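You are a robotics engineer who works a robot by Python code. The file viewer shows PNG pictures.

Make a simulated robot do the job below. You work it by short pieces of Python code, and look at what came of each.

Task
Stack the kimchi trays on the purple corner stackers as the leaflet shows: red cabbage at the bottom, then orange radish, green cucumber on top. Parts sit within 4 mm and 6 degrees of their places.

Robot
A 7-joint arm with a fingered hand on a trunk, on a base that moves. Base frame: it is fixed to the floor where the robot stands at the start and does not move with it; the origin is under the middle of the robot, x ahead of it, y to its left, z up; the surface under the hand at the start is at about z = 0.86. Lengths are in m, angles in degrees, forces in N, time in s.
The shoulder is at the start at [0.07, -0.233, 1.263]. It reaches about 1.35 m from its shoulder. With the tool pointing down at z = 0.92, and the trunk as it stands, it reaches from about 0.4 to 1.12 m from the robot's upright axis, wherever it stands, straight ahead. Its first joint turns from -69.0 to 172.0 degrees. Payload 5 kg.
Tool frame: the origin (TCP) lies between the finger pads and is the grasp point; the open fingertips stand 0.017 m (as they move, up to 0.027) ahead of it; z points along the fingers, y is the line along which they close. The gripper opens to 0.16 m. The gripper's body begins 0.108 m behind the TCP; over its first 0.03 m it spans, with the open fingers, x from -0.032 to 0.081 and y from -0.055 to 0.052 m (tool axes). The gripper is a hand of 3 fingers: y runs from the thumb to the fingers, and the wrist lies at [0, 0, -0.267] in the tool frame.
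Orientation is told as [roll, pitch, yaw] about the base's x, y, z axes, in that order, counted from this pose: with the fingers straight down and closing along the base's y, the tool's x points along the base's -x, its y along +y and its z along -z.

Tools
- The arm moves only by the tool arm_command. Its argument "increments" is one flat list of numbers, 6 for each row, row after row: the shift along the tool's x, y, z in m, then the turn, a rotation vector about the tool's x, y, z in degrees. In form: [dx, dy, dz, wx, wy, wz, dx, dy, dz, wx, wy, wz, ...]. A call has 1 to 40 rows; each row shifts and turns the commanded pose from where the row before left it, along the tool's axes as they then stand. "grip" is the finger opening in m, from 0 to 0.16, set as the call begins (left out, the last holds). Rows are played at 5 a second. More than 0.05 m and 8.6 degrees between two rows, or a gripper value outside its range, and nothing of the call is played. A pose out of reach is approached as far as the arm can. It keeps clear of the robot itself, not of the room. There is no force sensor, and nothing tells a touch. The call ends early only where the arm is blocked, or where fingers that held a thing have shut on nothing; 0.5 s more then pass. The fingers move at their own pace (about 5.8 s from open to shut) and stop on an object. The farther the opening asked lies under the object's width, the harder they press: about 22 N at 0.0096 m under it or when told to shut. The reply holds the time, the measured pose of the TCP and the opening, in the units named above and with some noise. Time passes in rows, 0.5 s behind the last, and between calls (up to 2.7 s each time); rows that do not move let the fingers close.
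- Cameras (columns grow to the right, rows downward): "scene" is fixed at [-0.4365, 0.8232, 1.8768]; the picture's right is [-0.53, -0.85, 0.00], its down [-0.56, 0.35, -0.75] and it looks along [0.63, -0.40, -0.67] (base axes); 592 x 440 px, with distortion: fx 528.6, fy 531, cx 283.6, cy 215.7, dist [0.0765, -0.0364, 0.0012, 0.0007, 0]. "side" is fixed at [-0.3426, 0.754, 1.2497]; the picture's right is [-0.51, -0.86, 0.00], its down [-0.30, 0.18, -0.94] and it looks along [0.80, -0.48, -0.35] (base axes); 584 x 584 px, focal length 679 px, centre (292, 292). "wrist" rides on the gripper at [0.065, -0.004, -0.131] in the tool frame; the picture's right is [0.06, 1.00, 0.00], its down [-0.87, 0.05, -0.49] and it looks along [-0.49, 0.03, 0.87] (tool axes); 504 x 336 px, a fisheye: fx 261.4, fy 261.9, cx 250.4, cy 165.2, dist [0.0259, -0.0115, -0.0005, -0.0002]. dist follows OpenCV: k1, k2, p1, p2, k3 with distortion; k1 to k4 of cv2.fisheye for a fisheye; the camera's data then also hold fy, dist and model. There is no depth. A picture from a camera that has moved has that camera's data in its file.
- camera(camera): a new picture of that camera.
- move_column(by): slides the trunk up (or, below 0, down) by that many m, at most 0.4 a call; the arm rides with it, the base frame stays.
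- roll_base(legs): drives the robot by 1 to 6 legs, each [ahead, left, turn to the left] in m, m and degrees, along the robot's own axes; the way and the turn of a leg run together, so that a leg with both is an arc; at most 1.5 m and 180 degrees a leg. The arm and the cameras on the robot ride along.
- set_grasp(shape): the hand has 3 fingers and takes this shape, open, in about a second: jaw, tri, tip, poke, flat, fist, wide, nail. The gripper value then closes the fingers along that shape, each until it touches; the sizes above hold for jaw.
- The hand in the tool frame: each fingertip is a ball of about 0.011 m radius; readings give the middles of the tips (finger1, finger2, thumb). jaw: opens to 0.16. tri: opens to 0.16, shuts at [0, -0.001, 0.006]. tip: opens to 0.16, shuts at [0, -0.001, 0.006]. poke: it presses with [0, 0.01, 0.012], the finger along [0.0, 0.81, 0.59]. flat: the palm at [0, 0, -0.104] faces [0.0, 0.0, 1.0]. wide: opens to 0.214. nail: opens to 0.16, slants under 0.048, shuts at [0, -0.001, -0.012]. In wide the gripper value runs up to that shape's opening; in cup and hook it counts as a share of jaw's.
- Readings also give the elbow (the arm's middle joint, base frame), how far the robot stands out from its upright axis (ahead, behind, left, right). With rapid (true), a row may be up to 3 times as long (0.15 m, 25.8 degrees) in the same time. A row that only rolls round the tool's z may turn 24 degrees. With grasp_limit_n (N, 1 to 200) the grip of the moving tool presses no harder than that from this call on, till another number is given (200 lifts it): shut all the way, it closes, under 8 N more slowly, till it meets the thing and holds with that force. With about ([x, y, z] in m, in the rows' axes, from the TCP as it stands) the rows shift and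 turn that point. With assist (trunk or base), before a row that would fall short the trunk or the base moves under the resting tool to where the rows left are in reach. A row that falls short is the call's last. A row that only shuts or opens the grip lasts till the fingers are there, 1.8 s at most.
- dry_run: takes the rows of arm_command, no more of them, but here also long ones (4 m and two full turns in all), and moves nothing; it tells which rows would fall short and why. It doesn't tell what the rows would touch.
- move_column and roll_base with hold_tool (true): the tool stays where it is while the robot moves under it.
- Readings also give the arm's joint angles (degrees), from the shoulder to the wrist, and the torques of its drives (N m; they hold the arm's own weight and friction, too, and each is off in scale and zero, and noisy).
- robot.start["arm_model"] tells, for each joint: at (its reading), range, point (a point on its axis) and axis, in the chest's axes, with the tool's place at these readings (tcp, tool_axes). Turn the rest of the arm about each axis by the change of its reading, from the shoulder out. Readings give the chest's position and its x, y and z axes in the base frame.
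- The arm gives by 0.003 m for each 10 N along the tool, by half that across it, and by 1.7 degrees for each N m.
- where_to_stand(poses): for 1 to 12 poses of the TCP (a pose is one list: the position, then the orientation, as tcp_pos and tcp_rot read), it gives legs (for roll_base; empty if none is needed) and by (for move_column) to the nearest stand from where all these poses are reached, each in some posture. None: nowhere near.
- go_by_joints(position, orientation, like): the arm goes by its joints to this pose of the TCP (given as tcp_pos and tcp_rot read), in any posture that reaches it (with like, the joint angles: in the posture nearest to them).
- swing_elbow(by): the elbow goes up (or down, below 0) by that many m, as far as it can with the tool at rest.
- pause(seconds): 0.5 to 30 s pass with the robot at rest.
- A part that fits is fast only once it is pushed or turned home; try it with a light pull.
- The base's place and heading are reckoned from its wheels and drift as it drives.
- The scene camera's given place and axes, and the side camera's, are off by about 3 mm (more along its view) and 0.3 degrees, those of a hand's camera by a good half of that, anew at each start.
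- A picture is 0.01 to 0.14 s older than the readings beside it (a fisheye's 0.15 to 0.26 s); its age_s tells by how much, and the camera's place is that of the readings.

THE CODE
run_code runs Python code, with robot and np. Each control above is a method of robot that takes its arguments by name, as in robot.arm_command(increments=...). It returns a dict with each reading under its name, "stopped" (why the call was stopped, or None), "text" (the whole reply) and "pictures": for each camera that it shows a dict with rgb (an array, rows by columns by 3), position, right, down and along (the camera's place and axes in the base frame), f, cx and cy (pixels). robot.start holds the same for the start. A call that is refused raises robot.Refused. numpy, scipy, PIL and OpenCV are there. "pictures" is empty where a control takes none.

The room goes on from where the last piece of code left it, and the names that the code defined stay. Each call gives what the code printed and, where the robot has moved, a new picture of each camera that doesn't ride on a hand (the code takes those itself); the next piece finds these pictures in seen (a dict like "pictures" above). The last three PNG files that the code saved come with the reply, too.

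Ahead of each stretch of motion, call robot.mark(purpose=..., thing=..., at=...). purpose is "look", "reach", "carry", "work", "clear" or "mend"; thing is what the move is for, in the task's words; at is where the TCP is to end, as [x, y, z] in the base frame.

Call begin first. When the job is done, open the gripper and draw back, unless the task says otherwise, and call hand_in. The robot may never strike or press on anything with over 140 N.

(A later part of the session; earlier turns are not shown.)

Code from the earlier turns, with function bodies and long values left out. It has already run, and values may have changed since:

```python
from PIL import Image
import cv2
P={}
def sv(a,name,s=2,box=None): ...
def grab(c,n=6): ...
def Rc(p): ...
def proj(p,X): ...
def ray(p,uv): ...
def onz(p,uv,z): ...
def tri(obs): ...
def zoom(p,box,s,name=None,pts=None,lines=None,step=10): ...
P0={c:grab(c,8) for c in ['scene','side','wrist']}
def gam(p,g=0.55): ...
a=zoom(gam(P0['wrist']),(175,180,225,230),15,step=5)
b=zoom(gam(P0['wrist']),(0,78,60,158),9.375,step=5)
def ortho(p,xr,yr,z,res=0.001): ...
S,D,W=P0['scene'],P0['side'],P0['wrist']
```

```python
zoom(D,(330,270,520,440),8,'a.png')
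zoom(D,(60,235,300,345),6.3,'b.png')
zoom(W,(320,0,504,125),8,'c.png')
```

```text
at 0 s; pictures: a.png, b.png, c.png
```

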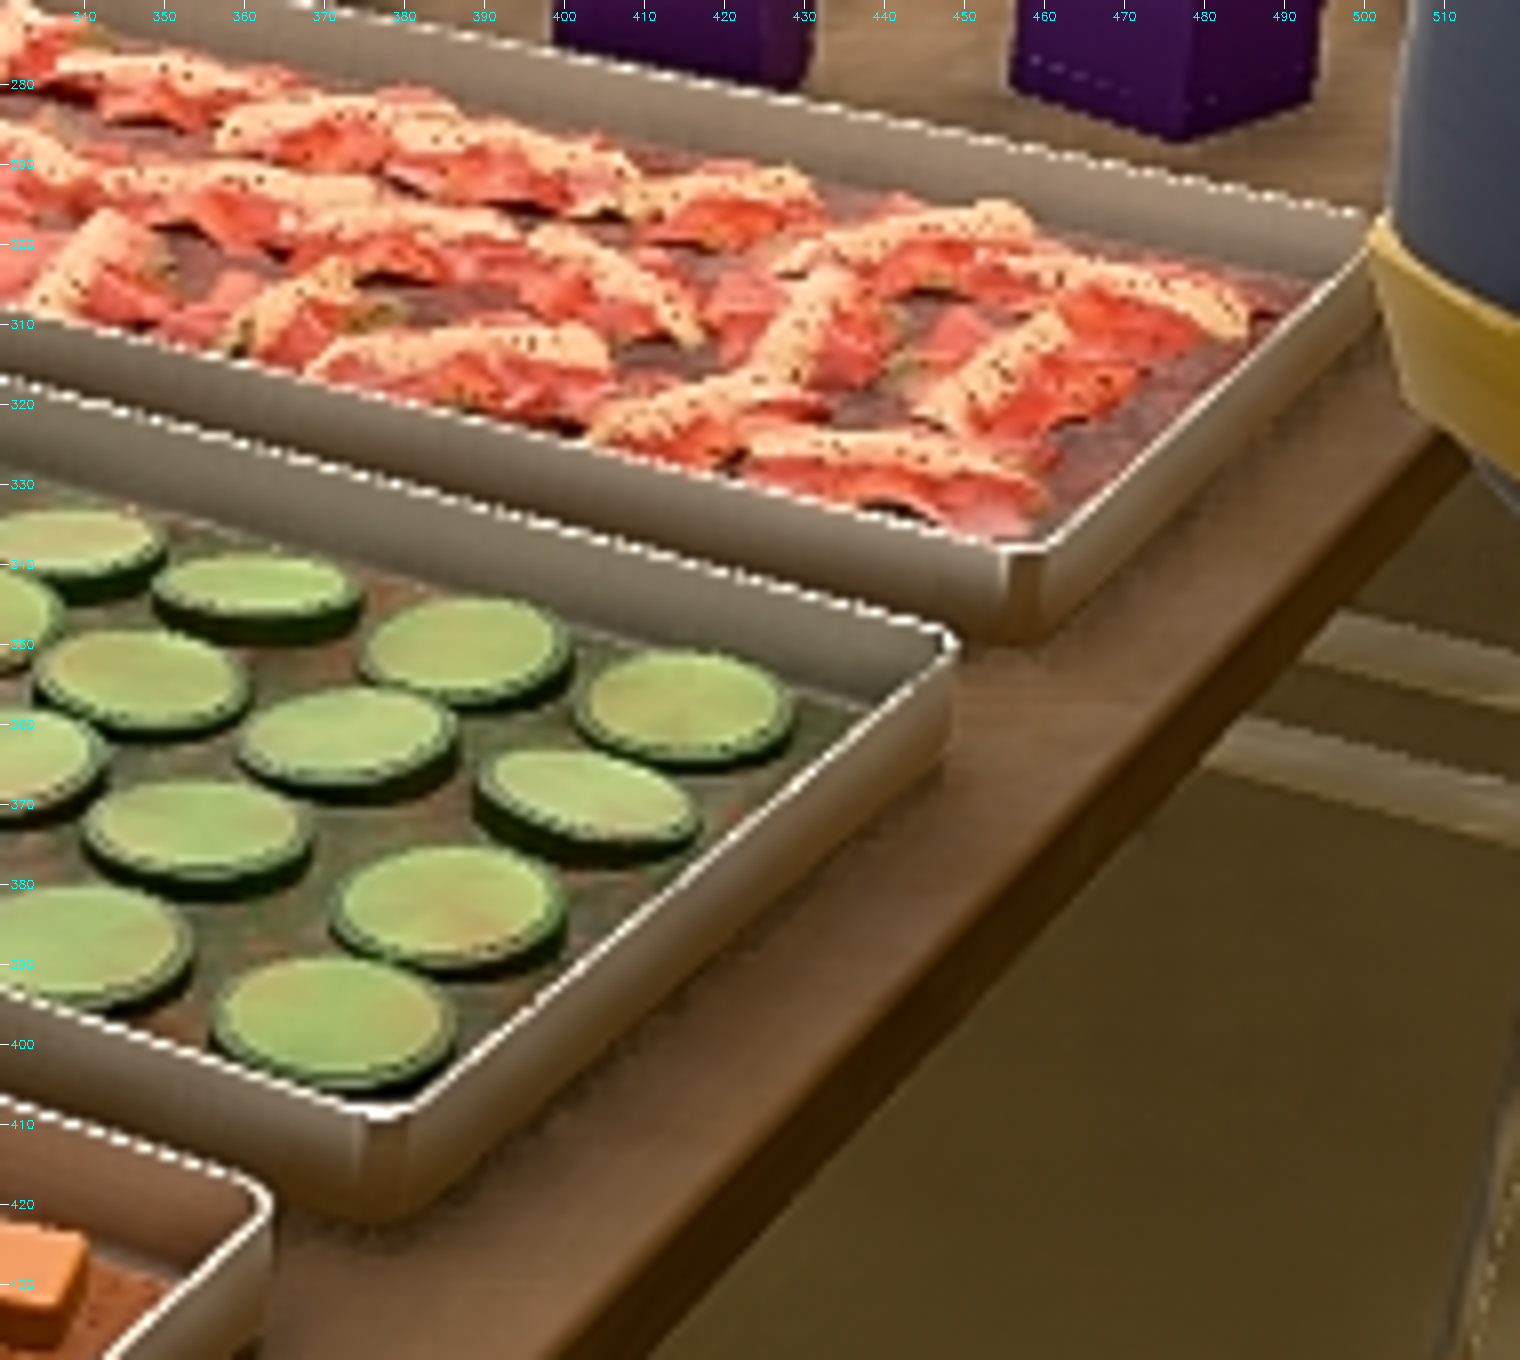

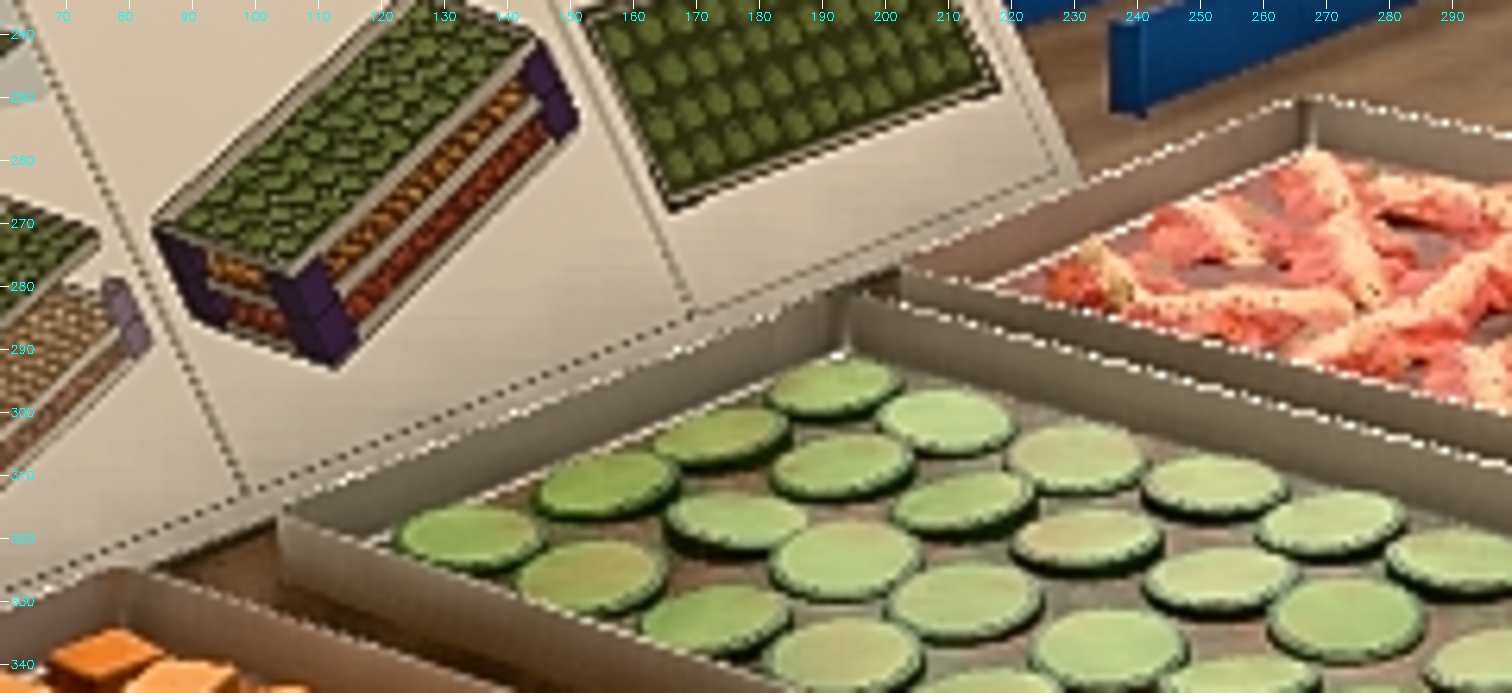

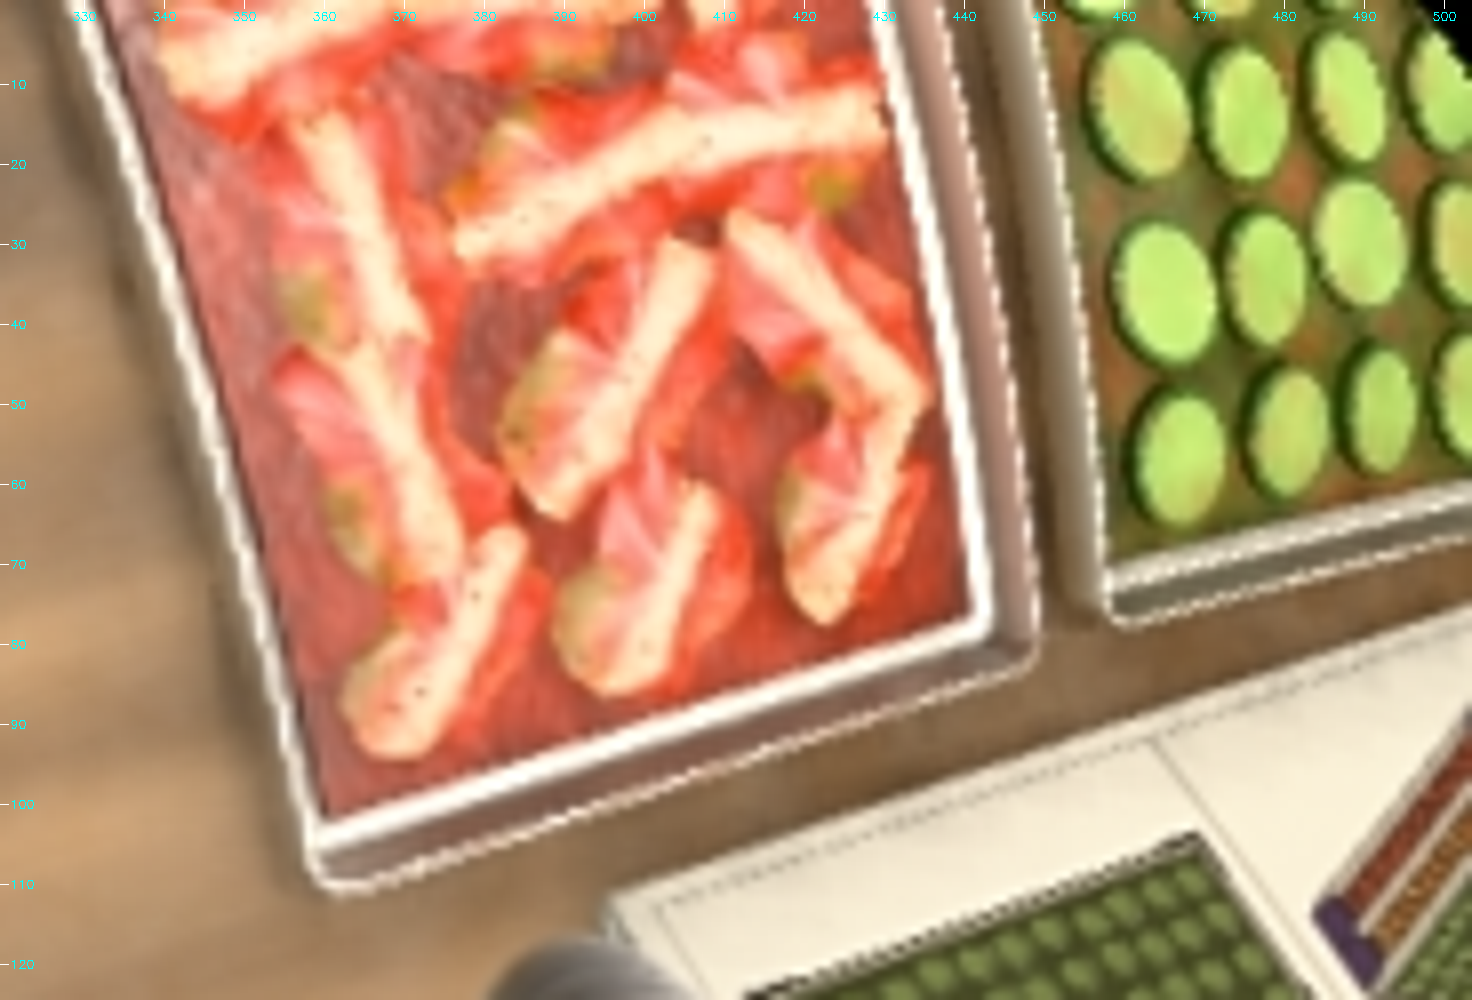

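```python
zoom(S,(135,155,410,400),5.5,'a.png')
zoom(D,(10,195,230,325),7,'b.png',step=0)
zoom(D,(200,400,380,545),8,'c.png')
```

```text
at 0 s; pictures: a.png, b.png, c.png
```

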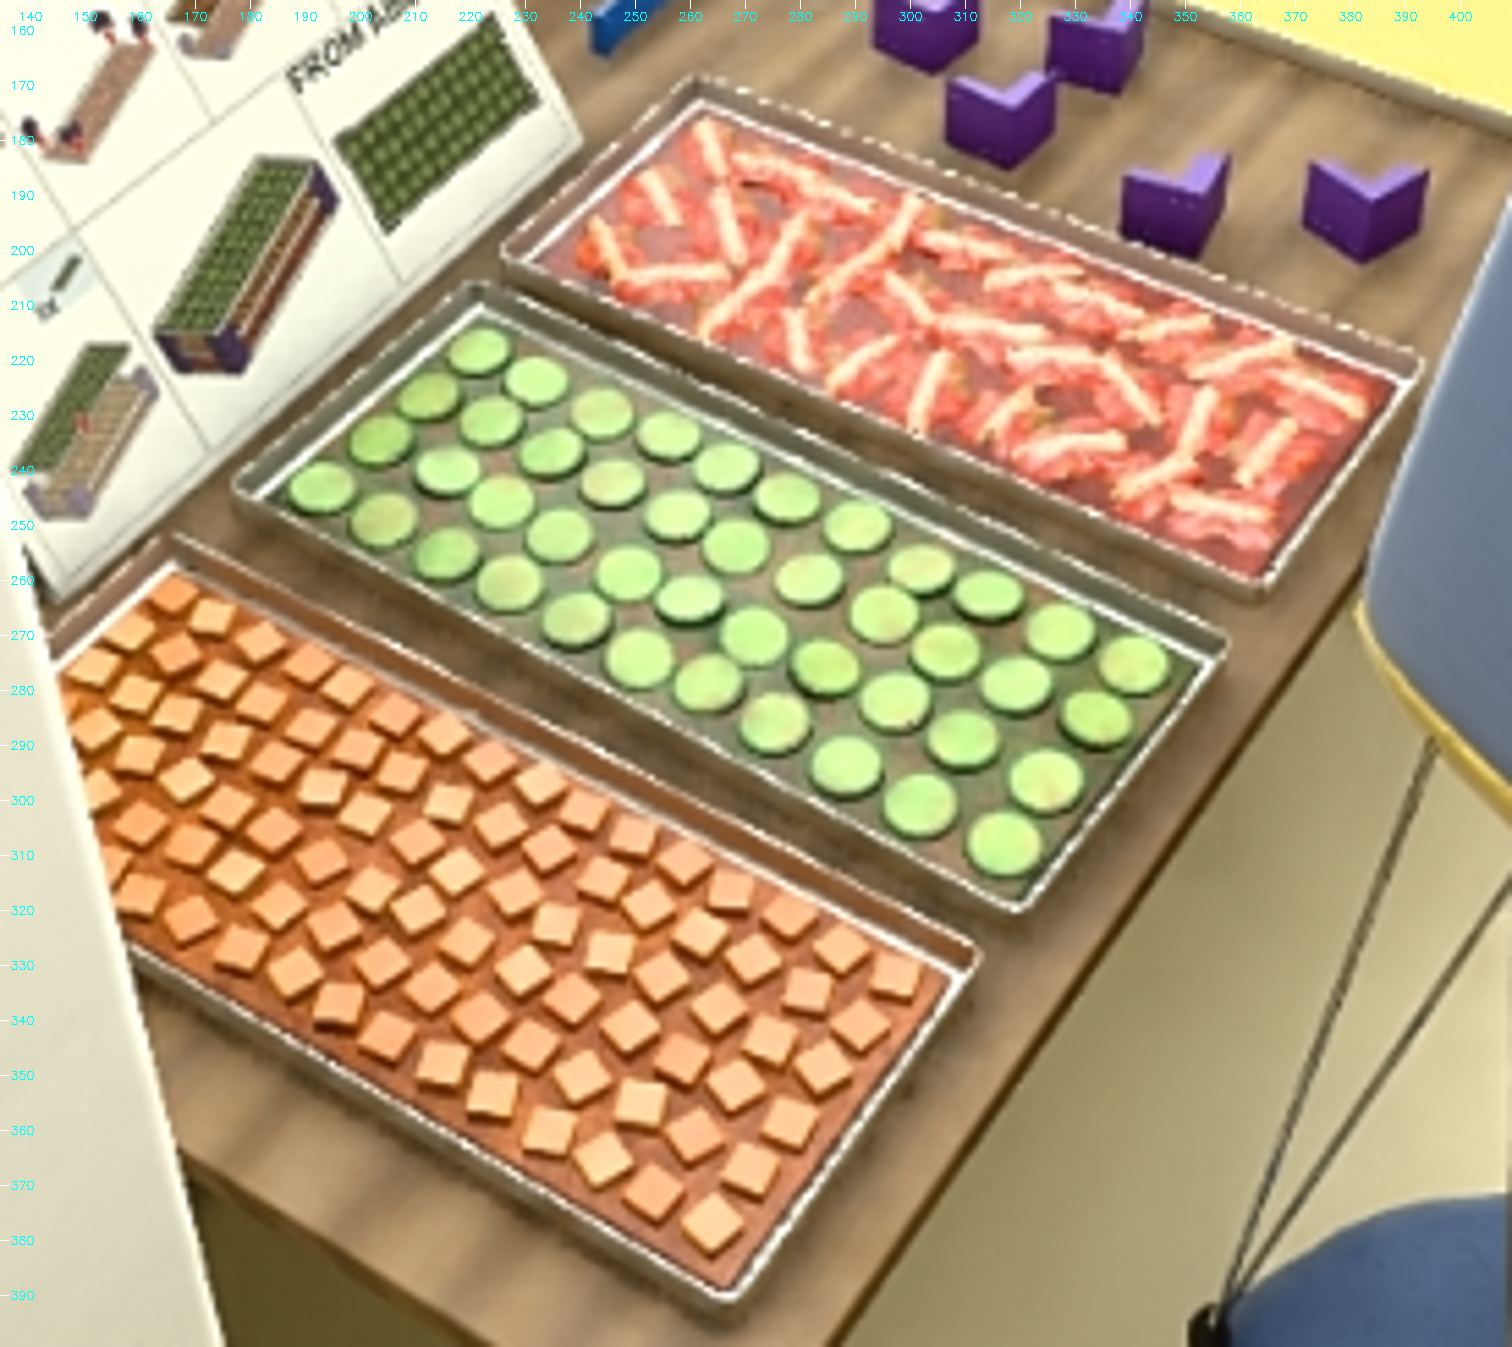

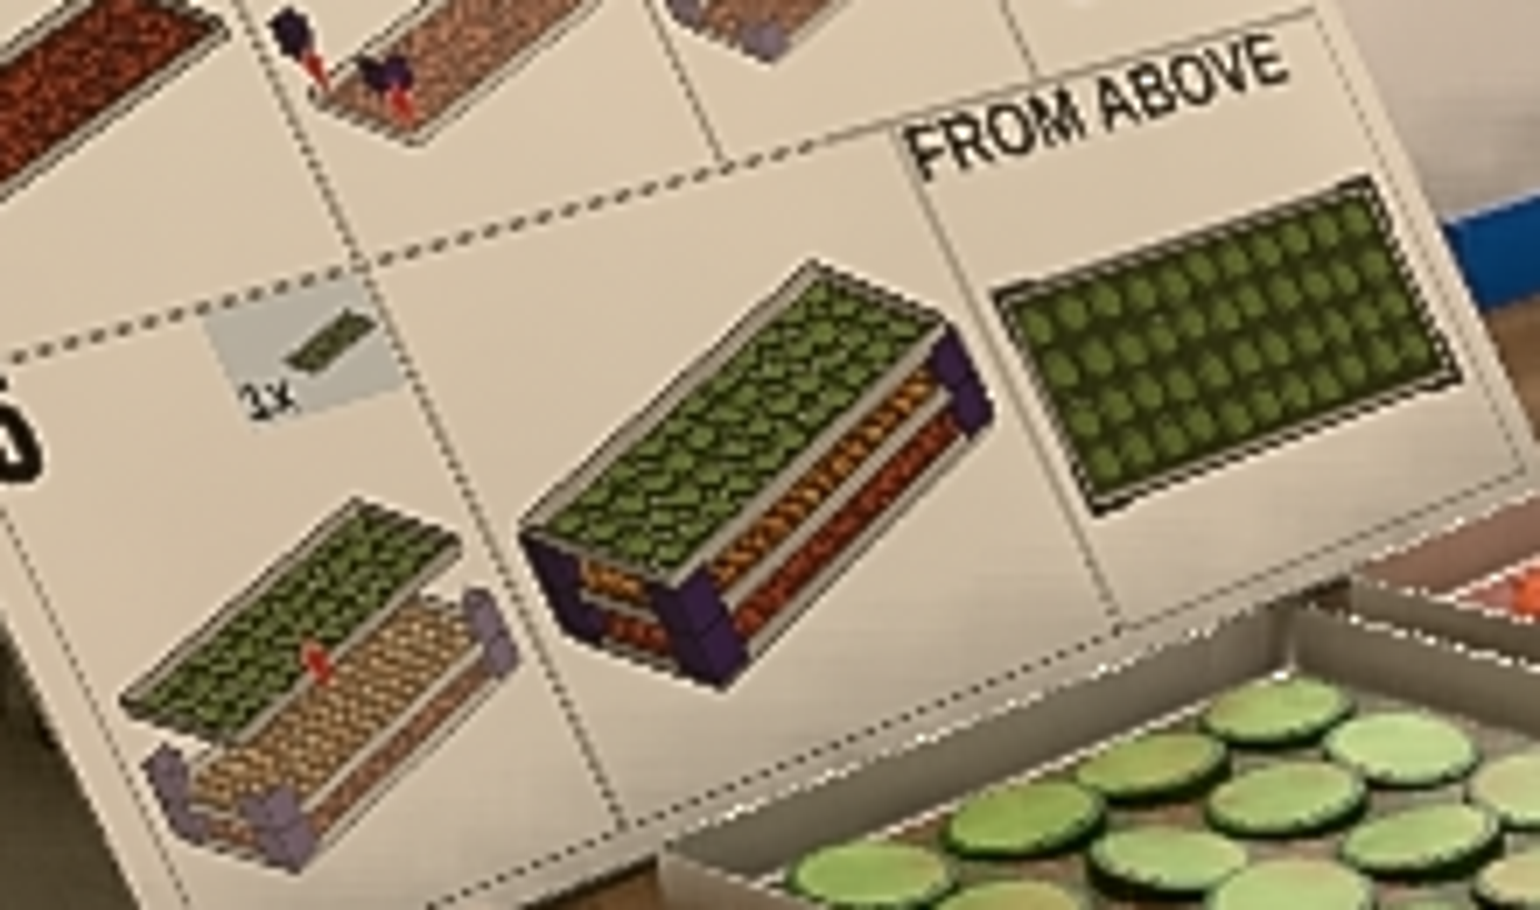

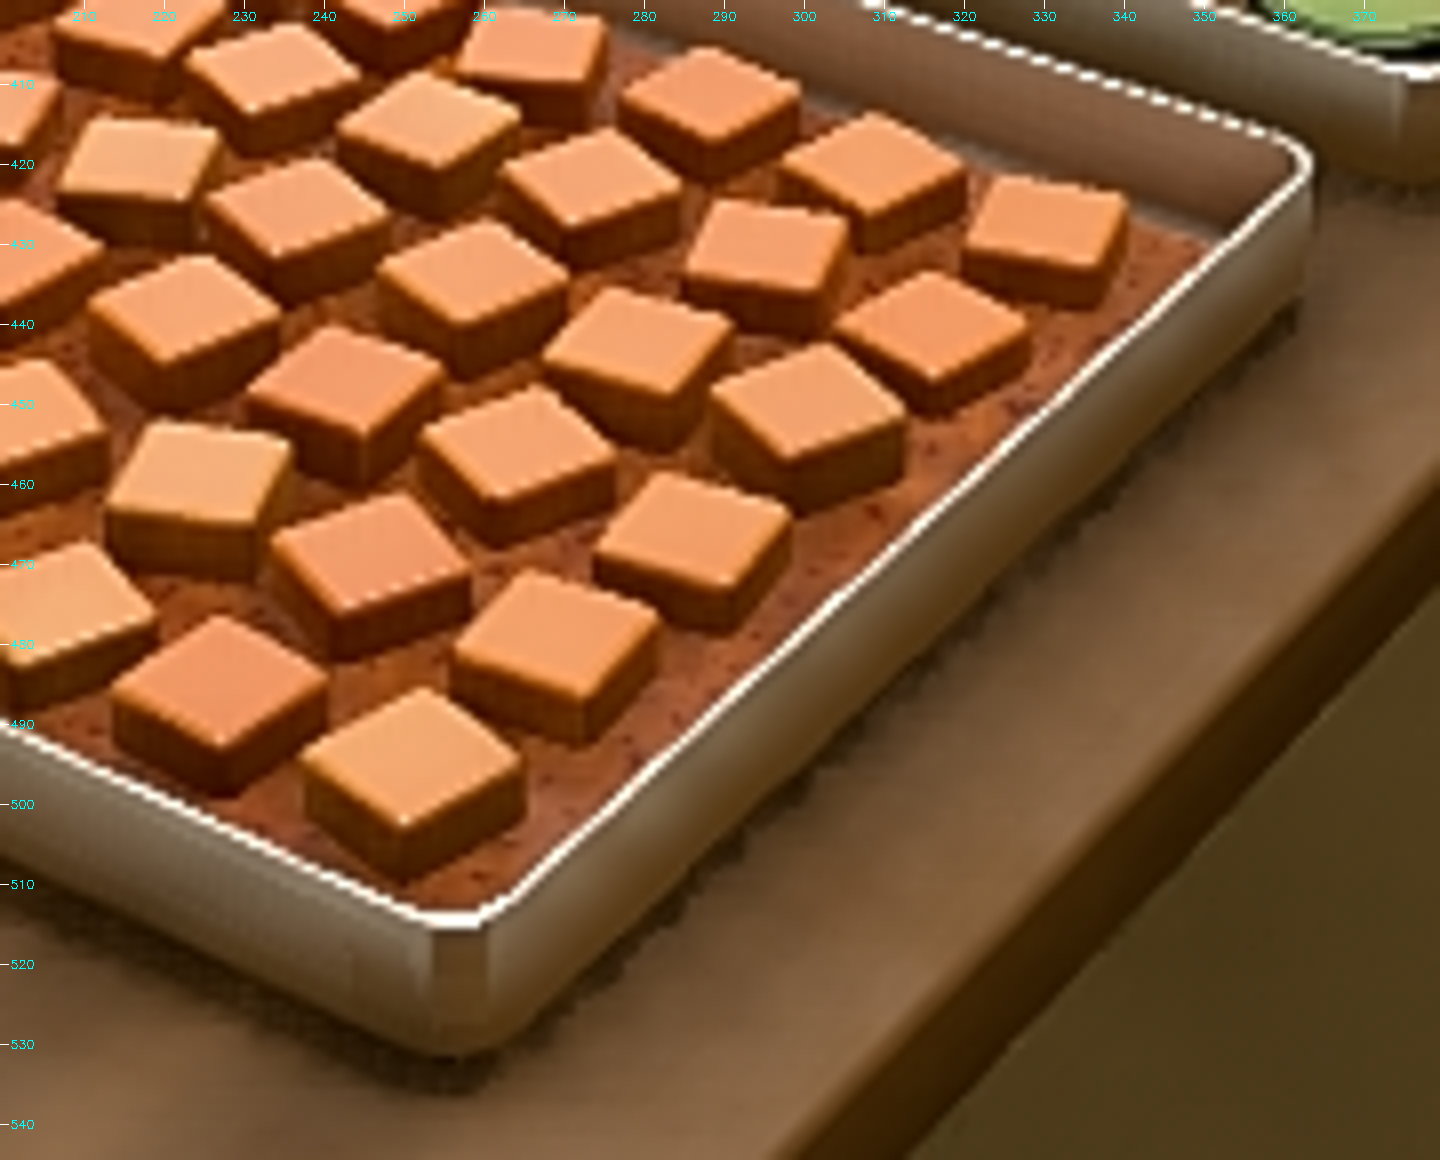

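```python
from scipy.ndimage import map_coordinates, gaussian_filter1d
from scipy.optimize import least_squares, minimize
from scipy.spatial.transform import Rotation as Rot
def rz(a): a=np.radians(a); return np.array([[np.cos(a),-np.sin(a),0],[np.sin(a),np.cos(a),0],[0,0,1]])
def corr(p,c):
    q=dict(p); R=Rot.from_rotvec(np.radians(c[3:6])).as_matrix()@Rc(p)   # c in camera axes
    q['right'],q['down'],q['along']=R; q['position']=p['position']+Rc(p).T@np.asarray(c[:3]); return q
def rimpts(L,Wd,step=0.012,m=0.012):
    out=[]
    for s in (1,-1):
        for t in np.arange(-L/2+m,L/2-m+1e-6,step): out.append((t/L*2,s,1,0))
        for t in np.arange(-Wd/2+m,Wd/2-m+1e-6,step): out.append((s,t/Wd*2,0,1))
    return np.array(out)
def rimX(q,pose,L,Wd,z):
    R=rz(pose[2]); X=np.stack([q[:,0]*L/2,q[:,1]*Wd/2,0*q[:,0]],-1)@R.T+[pose[0],pose[1],z]
    T=np.stack([q[:,2],q[:,3],0*q[:,0]],-1)@R.T
    return X,T
def ridge(p,X,T,rng=3,half=3,thr=18):
    g=p['rgb'].astype(float).min(2); H,Wi=g.shape
    uv=proj(p,X); t=proj(p,X+T*0.001)-uv; t/=np.linalg.norm(t,axis=1)[:,None]; n=np.stack([-t[:,1],t[:,0]],-1)
    ss=np.arange(-rng-2,rng+2.01,0.1); aa=np.arange(-half,half+.01,0.5)
    out=np.full((len(X),2),np.nan)
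    for i in range(len(X)):
        if not(5<uv[i,0]<Wi-6 and 5<uv[i,1]<H-6): continue
        G=uv[i]+ss[:,None,None]*n[i]+aa[None,:,None]*t[i]
        pr=gaussian_filter1d(map_coordinates(g,[G[...,1],G[...,0]],order=1).mean(1),3)
        sc=pr[20:-20]-np.maximum(pr[:-40],pr[40:]); 
        k=np.argmax(sc)+20
        if sc[k-20]<thr: continue
        k2=k-6+np.argmax(pr[k-6:k+7])
        if abs(k2-k)>=6: continue
        out[i]=uv[i]+ss[k2]*n[i]
    return out,n
zr=0.88
for nm,cs,cd in [('red',[(260.5,167.5),(225,200.5),(364.5,262.5),(394.5,219)],[(267,249.5),(200.5,277.5),(458.5,339.5),(503.5,297)]),
  ('green',[(221,205),(176,242.5),(319.5,321),(358.5,270.5)],[(193,280),(102,316.5),(378,410.5),(451,349.5)]),
  ('orange',[(165,251),(267,392),(314,327.5)],[(79,324),(257,516.5),(365,418.5)])]:
    for a,b in zip(cs,cd): print(nm,tri([(S,a),(D,b)]),onz(S,a,zr),onz(D,b,zr))
print(onz(W,(359.5,112.3),zr),onz(W,(449.5,83),zr),onz(W,(458,78.5),zr))
```

```text
red (array([0.7403, 0.1629, 0.8798]), [array([ 1. , -0.1]), array([-1.7,  0. ])]) [0.7415 0.1659 0.88  ] [0.7383 0.1603 0.88  ]
red (array([0.6601, 0.3328, 0.8777]), [array([ 0.5, -0.1]), array([-0.8,  0.1])]) [0.658  0.3353 0.88  ] [0.6534 0.3341 0.88  ]
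red (array([0.2451, 0.1463, 0.8813]), [array([0.3, 0.1]), array([-0.6, -0.1])]) [0.2465 0.1459 0.88  ] [0.2466 0.1437 0.88  ]
red (array([ 0.3329, -0.0325,  0.878 ]), [array([0.4, 0.1]), array([-0.8, -0.1])]) [ 0.3324 -0.03    0.88  ] [ 0.3283 -0.0288  0.88  ]
green (array([0.6436, 0.3536, 0.8818]), [array([ 0.6, -0.1]), array([-1.1,  0.1])]) [0.6462 0.3544 0.88  ] [0.6481 0.3498 0.88  ]
green (array([0.576 , 0.5241, 0.8769]), [array([ 0.6, -0.2]), array([-1.1,  0.2])]) [0.5731 0.5265 0.88  ] [0.5683 0.5244 0.88  ]
green (array([0.1572, 0.3485, 0.8791]), [array([0.7, 0.1]), array([-1.5, -0.1])]) [0.1577 0.3501 0.88  ] [0.155  0.3482 0.88  ]
green (array([0.2318, 0.1741, 0.8791]), [array([0.9, 0.2]), array([-1.8, -0.3])]) [0.233  0.1762 0.88  ] [0.2286 0.174  0.88  ]
orange (array([0.5599, 0.5613, 0.879 ]), [array([ 0.7, -0.2]), array([-1.4,  0.3])]) [0.5592 0.5636 0.88  ] [0.5575 0.5599 0.88  ]
orange (array([0.0693, 0.5424, 0.8809]), [array([ 0.8, -0.1]), array([-2. ,  0.2])]) [0.0704 0.5437 0.88  ] [0.0696 0.5404 0.88  ]
orange (array([0.149 , 0.3708, 0.8803]), [array([0.3, 0. ]), array([-0.6, -0. ])]) [0.1496 0.3711 0.88  ] [0.149 0.37  0.88 ]
[0.7362 0.1537 0.88  ] [0.6575 0.3236 0.88  ] [0.6451 0.3424 0.88  ]
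at 0 s; pictures: none, as the robot has not moved
```

```python
trays={'red':np.array([0.494,0.152,24.7]),'green':np.array([0.402,0.350,23.0]),'orange':np.array([0.315,0.552,24.8])}
TL,TW,TZ=0.452,0.19,0.88
cc={'scene':np.zeros(6),'side':np.zeros(6),'wrist':np.zeros(6)}
cc['wrist'][:3]=Rc(W)@np.array([0.002,0.008,0])
Q=rimpts(TL,TW)
names=list(trays)
for it in range(4):
    obs=[]
    for c in cc:
        p=corr(P0[c],cc[c])
        for nm in names:
            X,T=rimX(Q,trays[nm],TL,TW,TZ)
            o,n=ridge(p,X,T,rng=2 if it<2 else 1.2); ok=~np.isnan(o[:,0])
            if ok.sum(): obs.append((c,nm,Q[ok],o[ok],n[ok]))
    def unpack(v): return {nm:v[3*i:3*i+3] for i,nm in enumerate(names)},v[9],v[10],v[11],{c:v[12+6*i:18+6*i] for i,c in enumerate(['scene','side','wrist'])}
    def res(v):
        t,L,Wd,z,c_=unpack(v); r=[]
        for c,nm,q,o,n in obs:
            X,_=rimX(q,t[nm],L,Wd,z); r.append(((proj(corr(P0[c],c_[c]),X)-o)*n).sum(1)/0.4)
        for c in c_: r.append(c_[c]/np.array([.003,.003,.005,.3,.3,.3])/(0.6 if c=='wrist' else 1)*1)
        return np.concatenate(r)
    v=np.concatenate([trays[n] for n in names]+[[TL,TW,TZ]]+[cc[c] for c in ['scene','side','wrist']])
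    s=least_squares(res,v,loss='soft_l1',x_scale='jac'); trays,TL,TW,TZ,cc=unpack(s.x)
print(trays,TL,TW,TZ,cc,np.median(abs(s.fun))*.4,[(o[0],o[1],len(o[2])) for o in obs])
def rect(pose,z,L=None,Wd=None,n=12):
    L=L or TL;Wd=Wd or TW
    c=np.array([[1,1],[1,-1],[-1,-1],[-1,1],[1,1]])*[L/2,Wd/2]
    pts=np.concatenate([np.linspace(a,b,n) for a,b in zip(c[:-1],c[1:])])
    return np.c_[pts,0*pts[:,0]]@rz(pose[2]).T+[pose[0],pose[1],z]
zoom(D,(0,230,520,540),3,'a.png',lines=[proj(corr(D,cc['side']),rect(trays[n],TZ)) for n in names],step=50)
zoom(W,(320,0,504,125),6,'b.png',lines=[proj(corr(W,cc['wrist']),rect(trays[n],TZ)) for n in names],step=50)
for a,b in [('red','green'),('green','orange')]:
    print((trays[b][:2]-trays[a][:2])@rz(24)[:2,:2])
rs=[robot.camera(camera='wrist') for _ in range(10)]
print(rs[0].keys())
print(np.std([r['pictures']['wrist']['position'] for r in rs],0),np.std([r['pictures']['wrist']['along'] for r in rs],0))
print(rs[0]['text'])
```

```text
{'red': array([ 0.4921,  0.1481, 24.9699]), 'green': array([ 0.4002,  0.3459, 23.1663]), 'orange': array([ 0.3132,  0.5482, 25.0165])} 0.4518791373818855 0.18838580943857194 0.8765287105432678 {'scene': array([ 0.0014, -0.0008, -0.0004,  0.0925, -0.1835, -0.0373]), 'side': array([ 0.0001,  0.0022,  0.0011,  0.0304, -0.1522,  0.0988]), 'wrist': array([ 0.0004,  0.0004, -0.0007,  0.0236, -0.1057, -0.0924])} 0.09734503025908312 [('scene', 'red', 97), ('scene', 'green', 99), ('scene', 'orange', 80), ('side', 'red', 93), ('side', 'green', 87), ('side', 'orange', 87), ('wrist', 'red', 37), ('wrist', 'green', 20)]
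[-0.0035  0.2181]
[0.0028 0.2203]
dict_keys(['stopped', 'text', 'taken', 'pictures'])
[0. 0. 0.] [0. 0. 0.]
taken
at 0 s; pictures: a.png, b.png
```

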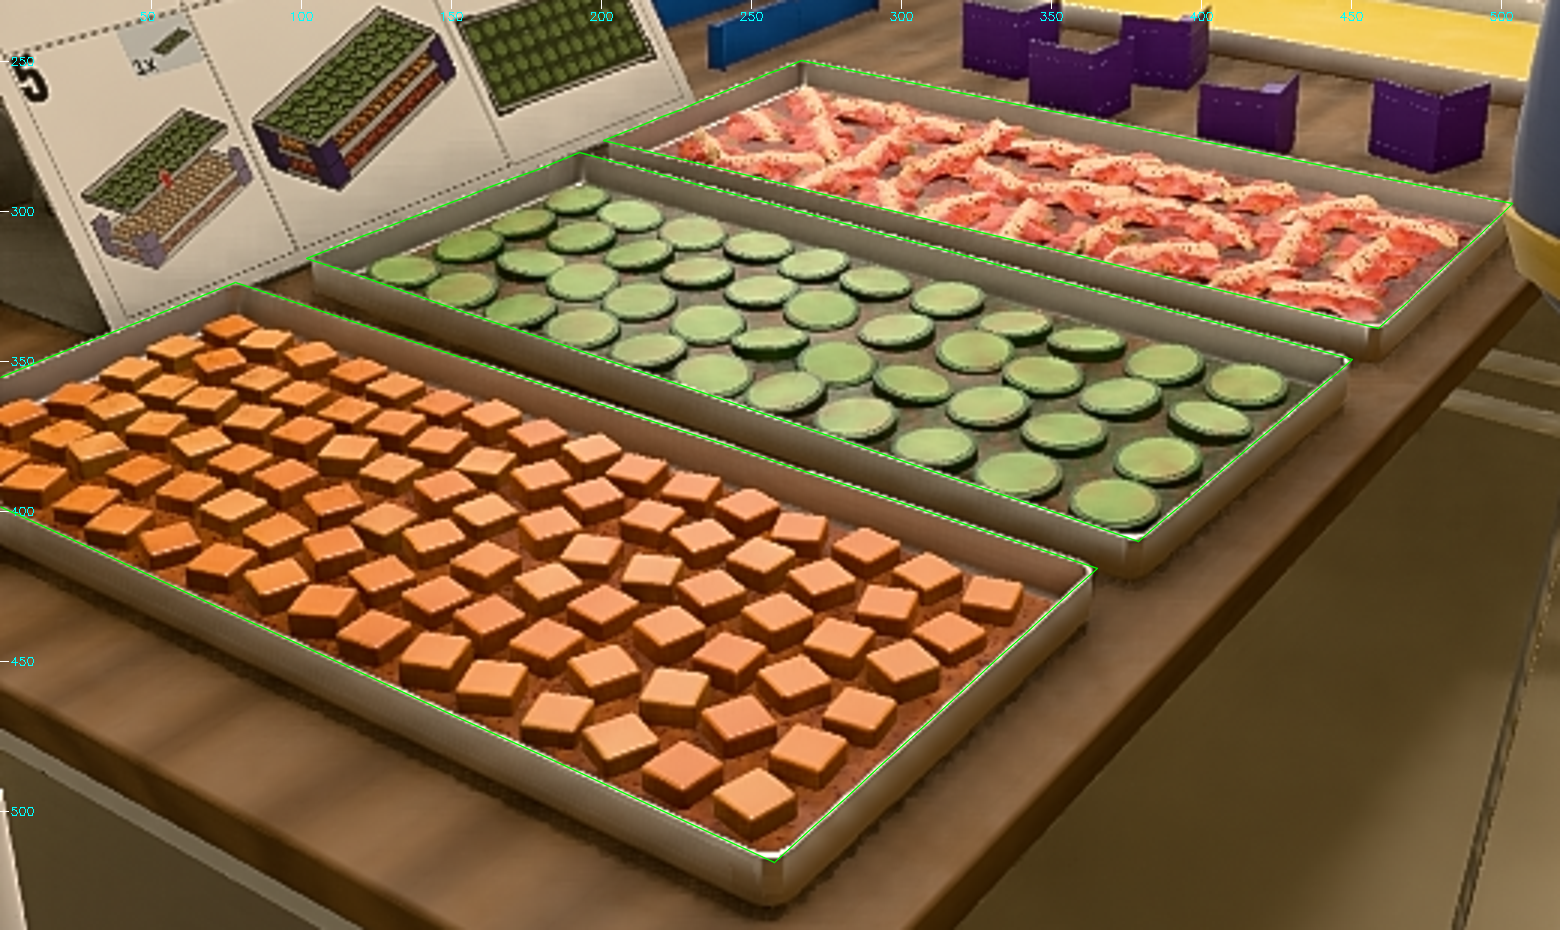

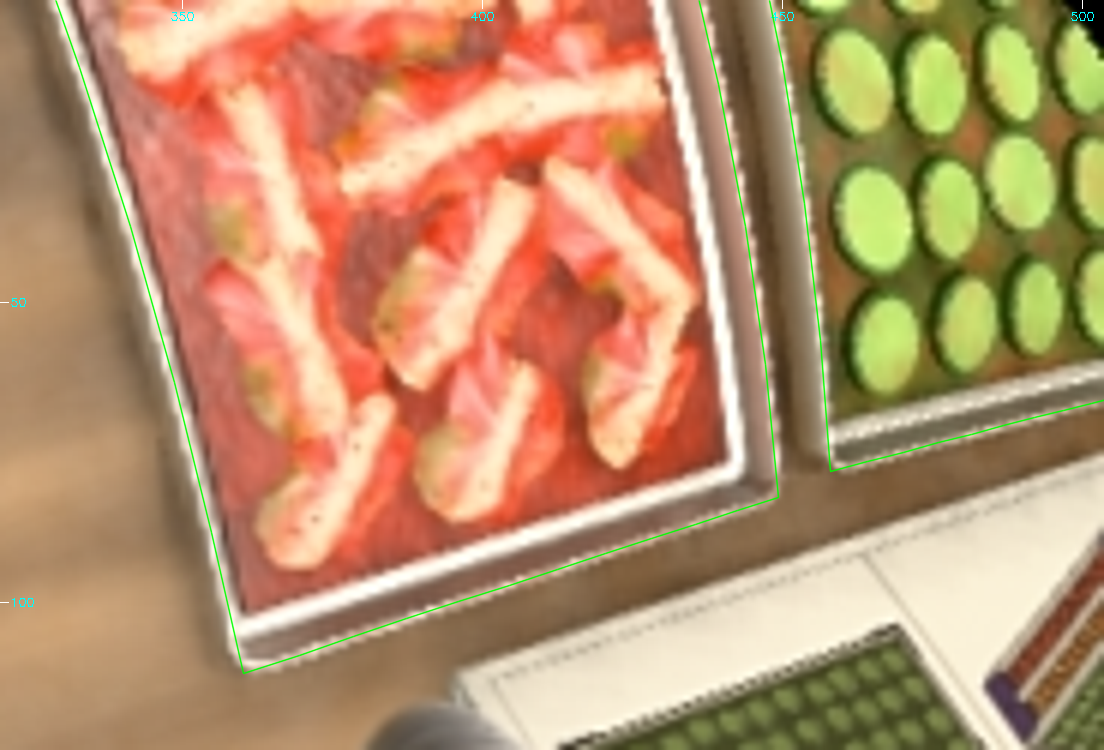

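```python
# stacker: outer corner at origin, arms along local +x,+y
SD=dict(A=0.043,B=0.016,H=0.045,Hl=0.036,t1=0.001,t2=0.003,Hs=0.008,t4=0.010,t3=0.008,t0=0.0015)
def poly(d):
    return np.array([(0,0),(0,d['H']),(d['t1'],d['H']),(d['t2'],d['Hl']),(d['B'],d['Hl']),(d['B'],d['Hs']),(d['t4'],d['Hs']),(d['t4'],0),(d['t3'],0),(d['t3']-.0015,d['Hs']),(d['t2'],d['Hs']),(d['t0'],0)])
def inpoly(Pg,t,z):
    ins=np.zeros(t.shape,bool)
    for (a,b),(c,e) in zip(Pg,np.roll(Pg,-1,0)):
        if b==e: continue
        ins^=((b>z)!=(e>z))&(t<(c-a)*(z-b)/(e-b)+a)
    return ins
def s_edges(d):
    Pg=poly(d);A=d['A'];E=[];tag=[]
    for i,(t,z) in enumerate(Pg):
        E+=[((t,t,z),(A,t,z)),((t,t,z),(t,A,z))];tag+=[('L',i),('L',i)]
        t_,z_=Pg[(i+1)%len(Pg)]
        E+=[((t,t,z),(t_,t_,z_)),((A,t,z),(A,t_,z_)),((t,A,z),(t_,A,z_))];tag+=[('M',i),('E',i),('E',i)]
    return np.array(E),tag
def s_hit(d,Xl,Cl,s0,s1):
    dr=Cl-Xl;dr/=np.linalg.norm(dr,axis=1)[:,None]
    G=Xl[:,None]+dr[:,None]*np.arange(s0,s1,0.0004)[None,:,None]
    return (inpoly(poly(d),G[...,:2].min(-1),G[...,2])&(G[...,:2].max(-1)<d['A'])).any(1)
def s_T(pose):
    pose=list(pose)+[0,0]
    return Rot.from_rotvec(np.radians([pose[4],pose[5],0])).as_matrix()@rz(pose[3]),np.array(pose[:3])
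def s_samples(p,RT,d,px=2.0,allv=False):
    R,t=RT;E,tag=s_edges(d);Cl=(p['position']-t)@R
    idx=[];fr=[]
    for i,(a,b) in enumerate(E):
        l=np.linalg.norm(proj(p,a@R.T+t)-proj(p,b@R.T+t))
        if allv: f=np.linspace(0,1,max(2,int(l*2)))
        else:
            if l<4.5: continue
            f=np.linspace(2/l,1-2/l,max(1,int((l-4)/px)+1))
        idx+=[i]*len(f);fr+=list(f)
    idx=np.array(idx);fr=np.array(fr)
    X=E[idx,0]+(E[idx,1]-E[idx,0])*fr[:,None];T=E[idx,1]-E[idx,0];T/=np.linalg.norm(T,axis=1)[:,None]+1e-12
    vis=~s_hit(d,X,Cl,0.0004,0.075)
    if allv: return X[vis]@R.T+t
    idx,fr,X,T=idx[vis],fr[vis],X[vis],T[vis]
    N=np.cross(T,Cl-X);N/=np.linalg.norm(N,axis=1)[:,None]
    e=0.0005
    h1=s_hit(d,X+N*e,Cl,-.075,.075);h2=s_hit(d,X-N*e,Cl,-.075,.075)
    sil=h1^h2
    inner=np.array([tag[i] in [('L',4),('E',3),('L',3)] for i in idx])
    k=sil|inner
    return idx[k],fr[k],sil[k],(N*np.where(h1,1,-1)[:,None])[k]@R.T
def s_X(RT,d,idx,fr):
    E,_=s_edges(d);R,t=RT
    T=E[idx,1]-E[idx,0]
    return (E[idx,0]+T*fr[:,None])@R.T+t,(T/np.linalg.norm(T,axis=1)[:,None])@R.T
def purp(c): return (c[...,2]-c[...,1])/(c.max(-1)+25)
def s_obs(p,RT,d,rng=2.5,mask=None):
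    idx,fr,sil,Nin=s_samples(p,RT,d);X,T=s_X(RT,d,idx,fr)
    uv=proj(p,X);t=proj(p,X+T*.001)-uv;t/=np.linalg.norm(t,axis=1)[:,None];n=np.stack([-t[:,1],t[:,0]],-1)
    n*=np.sign(((proj(p,X+Nin*.001)-uv)*n).sum(1))[:,None]
    ss=np.arange(-rng-2.5,rng+2.51,.1);aa=np.array([-1,-.5,0,.5,1])
    G=uv[:,None,None]+ss[None,:,None,None]*n[:,None,None]+aa[None,None,:,None]*t[:,None,None]
    im=p['rgb'].astype(float)
    pr=np.stack([map_coordinates(im[...,c],[G[...,1],G[...,0]],order=1,mode='nearest').mean(2) for c in range(3)],-1)
    g=np.linalg.norm(gaussian_filter1d(pr,5,axis=1,order=1),axis=-1)*10
    pu=purp(pr);pin=pu[:,45:-5];pout=pu[:,:-50];gm=g[:,25:-25];sm=ss[25:-25]
    pk=(gm>=g[:,24:-26])&(gm>g[:,26:-24])
    okk=np.where(sil[:,None],(pin>0.09)&(pout<0.06),(pin>0.09)&(pout>0.09))
    sc=gm*pk*okk*np.exp(-.5*(sm/rng)**2)
    k=sc.argmax(1);ok=sc.max(1)>6
    H,Wi=im.shape[:2];ok&=(uv[:,0]>3)&(uv[:,0]<Wi-4)&(uv[:,1]>3)&(uv[:,1]<H-4)
    o=uv+sm[k][:,None]*n
    if mask is not None: ok&=mask(o,X)
    return idx[ok],fr[ok],o[ok],n[ok]
def s_res(p,RT,d,ob):
    X,_=s_X(RT,d,ob[0],ob[1]);return ((proj(p,X)-ob[2])*ob[3]).sum(1)
def s_show(p,RT,d=None,size=400,pad=8,ob=None,extra=None,g=0.7):
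    d=d or SD
    uv=proj(p,s_samples(p,RT,d,allv=True));c=(uv.min(0)+uv.max(0))/2;h=int(np.ptp(uv,axis=0).max()/2+pad)
    x0,y0=int(c[0])-h,int(c[1])-h;s=size/(2*h)
    im=np.array(Image.fromarray(gam(p,g)['rgb']).crop((x0,y0,x0+2*h,y0+2*h)).resize((size,size),Image.BICUBIC))
    def dots(uv,col,r):
        for u,v in uv: cv2.circle(im,(int(round((u-x0+.5)*s-.5)),int(round((v-y0+.5)*s-.5))),r,col,-1)
    dots(uv,(0,255,0),0)
    if ob is not None: dots(ob[2],(255,0,0),1)
    if extra is not None: dots(extra,(0,255,255),1)
    return im
def tile(ims,n,name):
    ims=list(ims)
    while len(ims)%n: ims.append(np.zeros_like(ims[0]))
    Image.fromarray(np.vstack([np.hstack(ims[i:i+n]) for i in range(0,len(ims),n)])).save(name)
# initial poses from the scene picture: top outer corner and two lip ends
ini={'a':[(304.5,156.5),(293.3,151.7),(313.3,150.3)],'b':[(318.5,174),(306.7,168.3),(327.3,167.5)],'c':[(338.5,160.3),(325.5,157),(343.5,153.3)],
'd':[(353,190),(338.8,186.3),(358.5,182)],'e':[(384,190.7),(373,183.7),(394.5,185.2)],'f':[(293,107.3),(304.7,109.7),(287.7,113.7)],
'g':[(394.7,109.3),(406,106.7),(402,115.5)],'h':[(411.5,92.5),(399.3,92.3),(413.7,99.5)]}
ST={}
for k,v in ini.items():
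    X=onz(S,v,0.905);dg=(X[1]+X[2])/2-X[0]
    ST[k]=np.array([X[0,0]-.001,X[0,1]-.003,0.86,np.degrees(np.arctan2(dg[1],dg[0]))-45])
# rough camera corrections from the hand-picked points
pts=[[(304.5,156.5),(338.5,233.5),(288.5,71)],[(293.3,151.7),(320.5,230),(295.7,101.3)],[(313.3,150.3),(353,229.5),(256,79)],[(318.5,174),(364,247),(306,1.5)],[(338.5,160.3),(396.5,236.7),(232,13)],
[(260.5,167.5),(267,249.5),(359.5,112.3)],[(225,200.5),(200.5,277.5),(449.5,83)],[(221,205),(193,280),(458,78.5)],[(293,107.3),(319.5,198.7),(197,221.5)],[(394.7,109.3),(477.2,201.7),(36.3,113.8)],[(411.5,92.5),(499.5,191),(3.7,141)],
[(364.5,262.5),(458.5,339.5)],[(267,392),(257,516.5)],[(165,251),(79,324)],[(319.5,321),(378,410.5)]]
cn=['scene','side','wrist'];PR=np.array([.003,.003,.005,.3,.3,.3])
def res(v):
    cs=[corr(P0[c],v[6*i:6*i+6]) for i,c in enumerate(cn)];X=v[18:].reshape(-1,3)
    return np.concatenate([(proj(cs[j],X[i])-q)/.4 for i,o in enumerate(pts) for j,q in enumerate(o)]+[v[:6]/PR,v[6:12]/PR,v[12:18]/PR/.6])
s=least_squares(res,np.r_[np.zeros(18),np.concatenate([tri([(S,o[0]),(D,o[1])])[0] for o in pts])],x_scale='jac')
cc={c:s.x[6*i:6*i+6] for i,c in enumerate(cn)};print(cc,s.x[18:].reshape(-1,3),np.round(s.fun*.4,1))
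```

```text
{'scene': array([ 0.0018, -0.0004, -0.    ,  0.0374, -0.244 , -0.1705]), 'side': array([ 0.0015,  0.0007, -0.0009,  0.0671, -0.1547, -0.0349]), 'wrist': array([ 0.0009,  0.0007,  0.0008,  0.0033,  0.1005, -0.0611])} [[ 0.6822  0.0282  0.9036]
 [ 0.7242  0.0428  0.9029]
 [ 0.6967 -0.0154  0.9023]
 [ 0.5849  0.0421  0.9037]
 [ 0.6087 -0.0519  0.9033]
 [ 0.7382  0.1552  0.877 ]
 [ 0.6591  0.3269  0.8753]
 [ 0.6467  0.3455  0.8771]
 [ 0.9549 -0.1063  0.9038]
 [ 0.7495 -0.405   0.9016]
 [ 0.8046 -0.5356  0.9021]
 [ 0.2435  0.1403  0.8782]
 [ 0.0681  0.5382  0.878 ]
 [ 0.5588  0.556   0.8769]
 [ 0.1558  0.3431  0.876 ]] [-0.1  0.2  0.5  0.   0.2  0.3 -0.   0.2  0.  -0.1 -0.   0.  -0.2  0.2  0.1 -0.1 -0.   0.   0.2  0.  -0.2 -0.  -0.  -0.   0.3  0.  -0.1 -0.   0.1
  0.1  0.5  0.1 -0.3 -0.   0.   0.  -0.5  0.   0.  -0.2 -0.2 -0.3 -0.2 -0.4  0.2  0.3  0.2  0.  -0.3 -0.2 -0.  -0.1 -0.1 -0.2  0.1 -0.1 -0.   0.
  0.  -0.   0.3  0.1 -0.4  0.1 -0.2 -0.  -0.5 -0.1  0.2  0.   0.3 -0.  -0.1  0.  -0.   0.   0.  -0.   0.1  0.  -0.1 -0.   0.2 -0.1 -0.   0.  -0.3
 -0.2  0.2  0.1 -0.1  0.1 -0.2 -0.   0.2  0.2  0.1  0.   0.2 -0.1]
at 0 s; pictures: none, as the robot has not moved
```

```python
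ZT=0.858
Sc=corr(S,cc['scene'])
for k,v in ini.items():
    X=onz(Sc,v,0.903);dg=(X[1]+X[2])/2-X[0]
    ST[k]=np.array([X[0,0],X[0,1],ZT,np.degrees(np.arctan2(dg[1],dg[0]))-45])
for n_ in names: trays[n_]=trays[n_]+[0.001,-0.002,0]
sk=list(ST);dk=['A','B','H','Hl','t2']
for it in range(4):
    obs=[];sob=[]
    for c in cn:
        p=corr(P0[c],cc[c])
        for nm in names:
            X,T=rimX(Q,trays[nm],TL,TW,TZ);o,n=ridge(p,X,T,rng=2 if it<2 else 1.2); ok=~np.isnan(o[:,0])
            if ok.sum(): obs.append((c,nm,Q[ok],o[ok],n[ok]))
        for k in sk:
            if c=='wrist' and k in 'de': continue
            sob.append((c,k,s_obs(p,s_T(ST[k]),SD,rng=2.5 if it<2 else 1.2)))
    def unpack(v):
        d=dict(SD);d.update(zip(dk,v[55:]))
        return {nm:v[3*i:3*i+3] for i,nm in enumerate(names)},v[9],v[10],v[11],{c:v[12+6*i:18+6*i] for i,c in enumerate(cn)},{k:np.array([v[30+3*i],v[31+3*i],v[54],v[32+3*i]]) for i,k in enumerate(sk)},v[54],d
    def res(v):
        t,L,Wd,z,c_,st,zt,d=unpack(v); r=[];ps={c:corr(P0[c],c_[c]) for c in cn}
        for c,nm,q,o,n in obs:
            X,_=rimX(q,t[nm],L,Wd,z); r.append(((proj(ps[c],X)-o)*n).sum(1)/0.3)
        for c,k,ob in sob: r.append(s_res(ps[c],s_T(st[k]),d,ob)/.4)
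        for c in c_: r.append(c_[c]/PR/(0.6 if c=='wrist' else 1)*2)
        return np.concatenate(r)
    v=np.concatenate([trays[n] for n in names]+[[TL,TW,TZ]]+[cc[c] for c in cn]+[ST[k][[0,1,3]] for k in sk]+[[ZT],[SD[k] for k in dk]])
    s=least_squares(res,v,loss='soft_l1',x_scale='jac',max_nfev=12); trays,TL,TW,TZ,cc,ST,ZT,SD=unpack(s.x)
print(trays,TL,TW,TZ,cc,ST,ZT,SD,np.median(abs(s.fun))*.4,sep='\n')
for c,f in zip(cn,'abc'):
    tile([s_show(corr(P0[c],cc[c]),s_T(ST[k]),ob=ob) for c_,k,ob in sob if c_==c],4,f+'.png')
```

```text
{'red': array([ 0.4925,  0.1473, 24.9236]), 'green': array([ 0.4008,  0.3451, 23.0792]), 'orange': array([ 0.314 ,  0.5475, 24.942 ])}
0.45225918887544037
0.1883371873773237
0.8772563668244591
{'scene': array([ 0.0011,  0.0005,  0.0002, -0.003 , -0.2171, -0.0958]), 'side': array([ 0.0002,  0.0009,  0.0012,  0.0504, -0.1739,  0.0478]), 'wrist': array([ 0.0003,  0.0005, -0.0008,  0.1511, -0.1   , -0.0533])}
{'a': array([  0.6827,   0.0277,   0.8575, -70.4371]), 'b': array([  0.586 ,   0.0423,   0.8575, -69.4691]), 'c': array([  0.61  ,  -0.0516,   0.8575, -55.4656]), 'd': array([  0.47  ,   0.0008,   0.8575, -57.0122]), 'e': array([  0.418 ,  -0.0709,   0.8575, -83.5346]), 'f': array([  0.9571,  -0.106 ,   0.8575, 125.4426]), 'g': array([   0.7492,   -0.4022,    0.8575, -188.7951]), 'h': array([ 0.8046, -0.5327,  0.8575, 54.276 ])}
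0.8575025324045392
{'A': np.float64(0.04543786725767544), 'B': np.float64(0.017198151925662777), 'H': np.float64(0.044972484705334284), 'Hl': np.float64(0.036895611326593254), 't1': 0.001, 't2': np.float64(0.002382281387137222), 'Hs': 0.008, 't4': 0.01, 't3': 0.008, 't0': 0.0015}
0.1313143927615111
at 0 s; pictures: a.png, b.png, c.png
```

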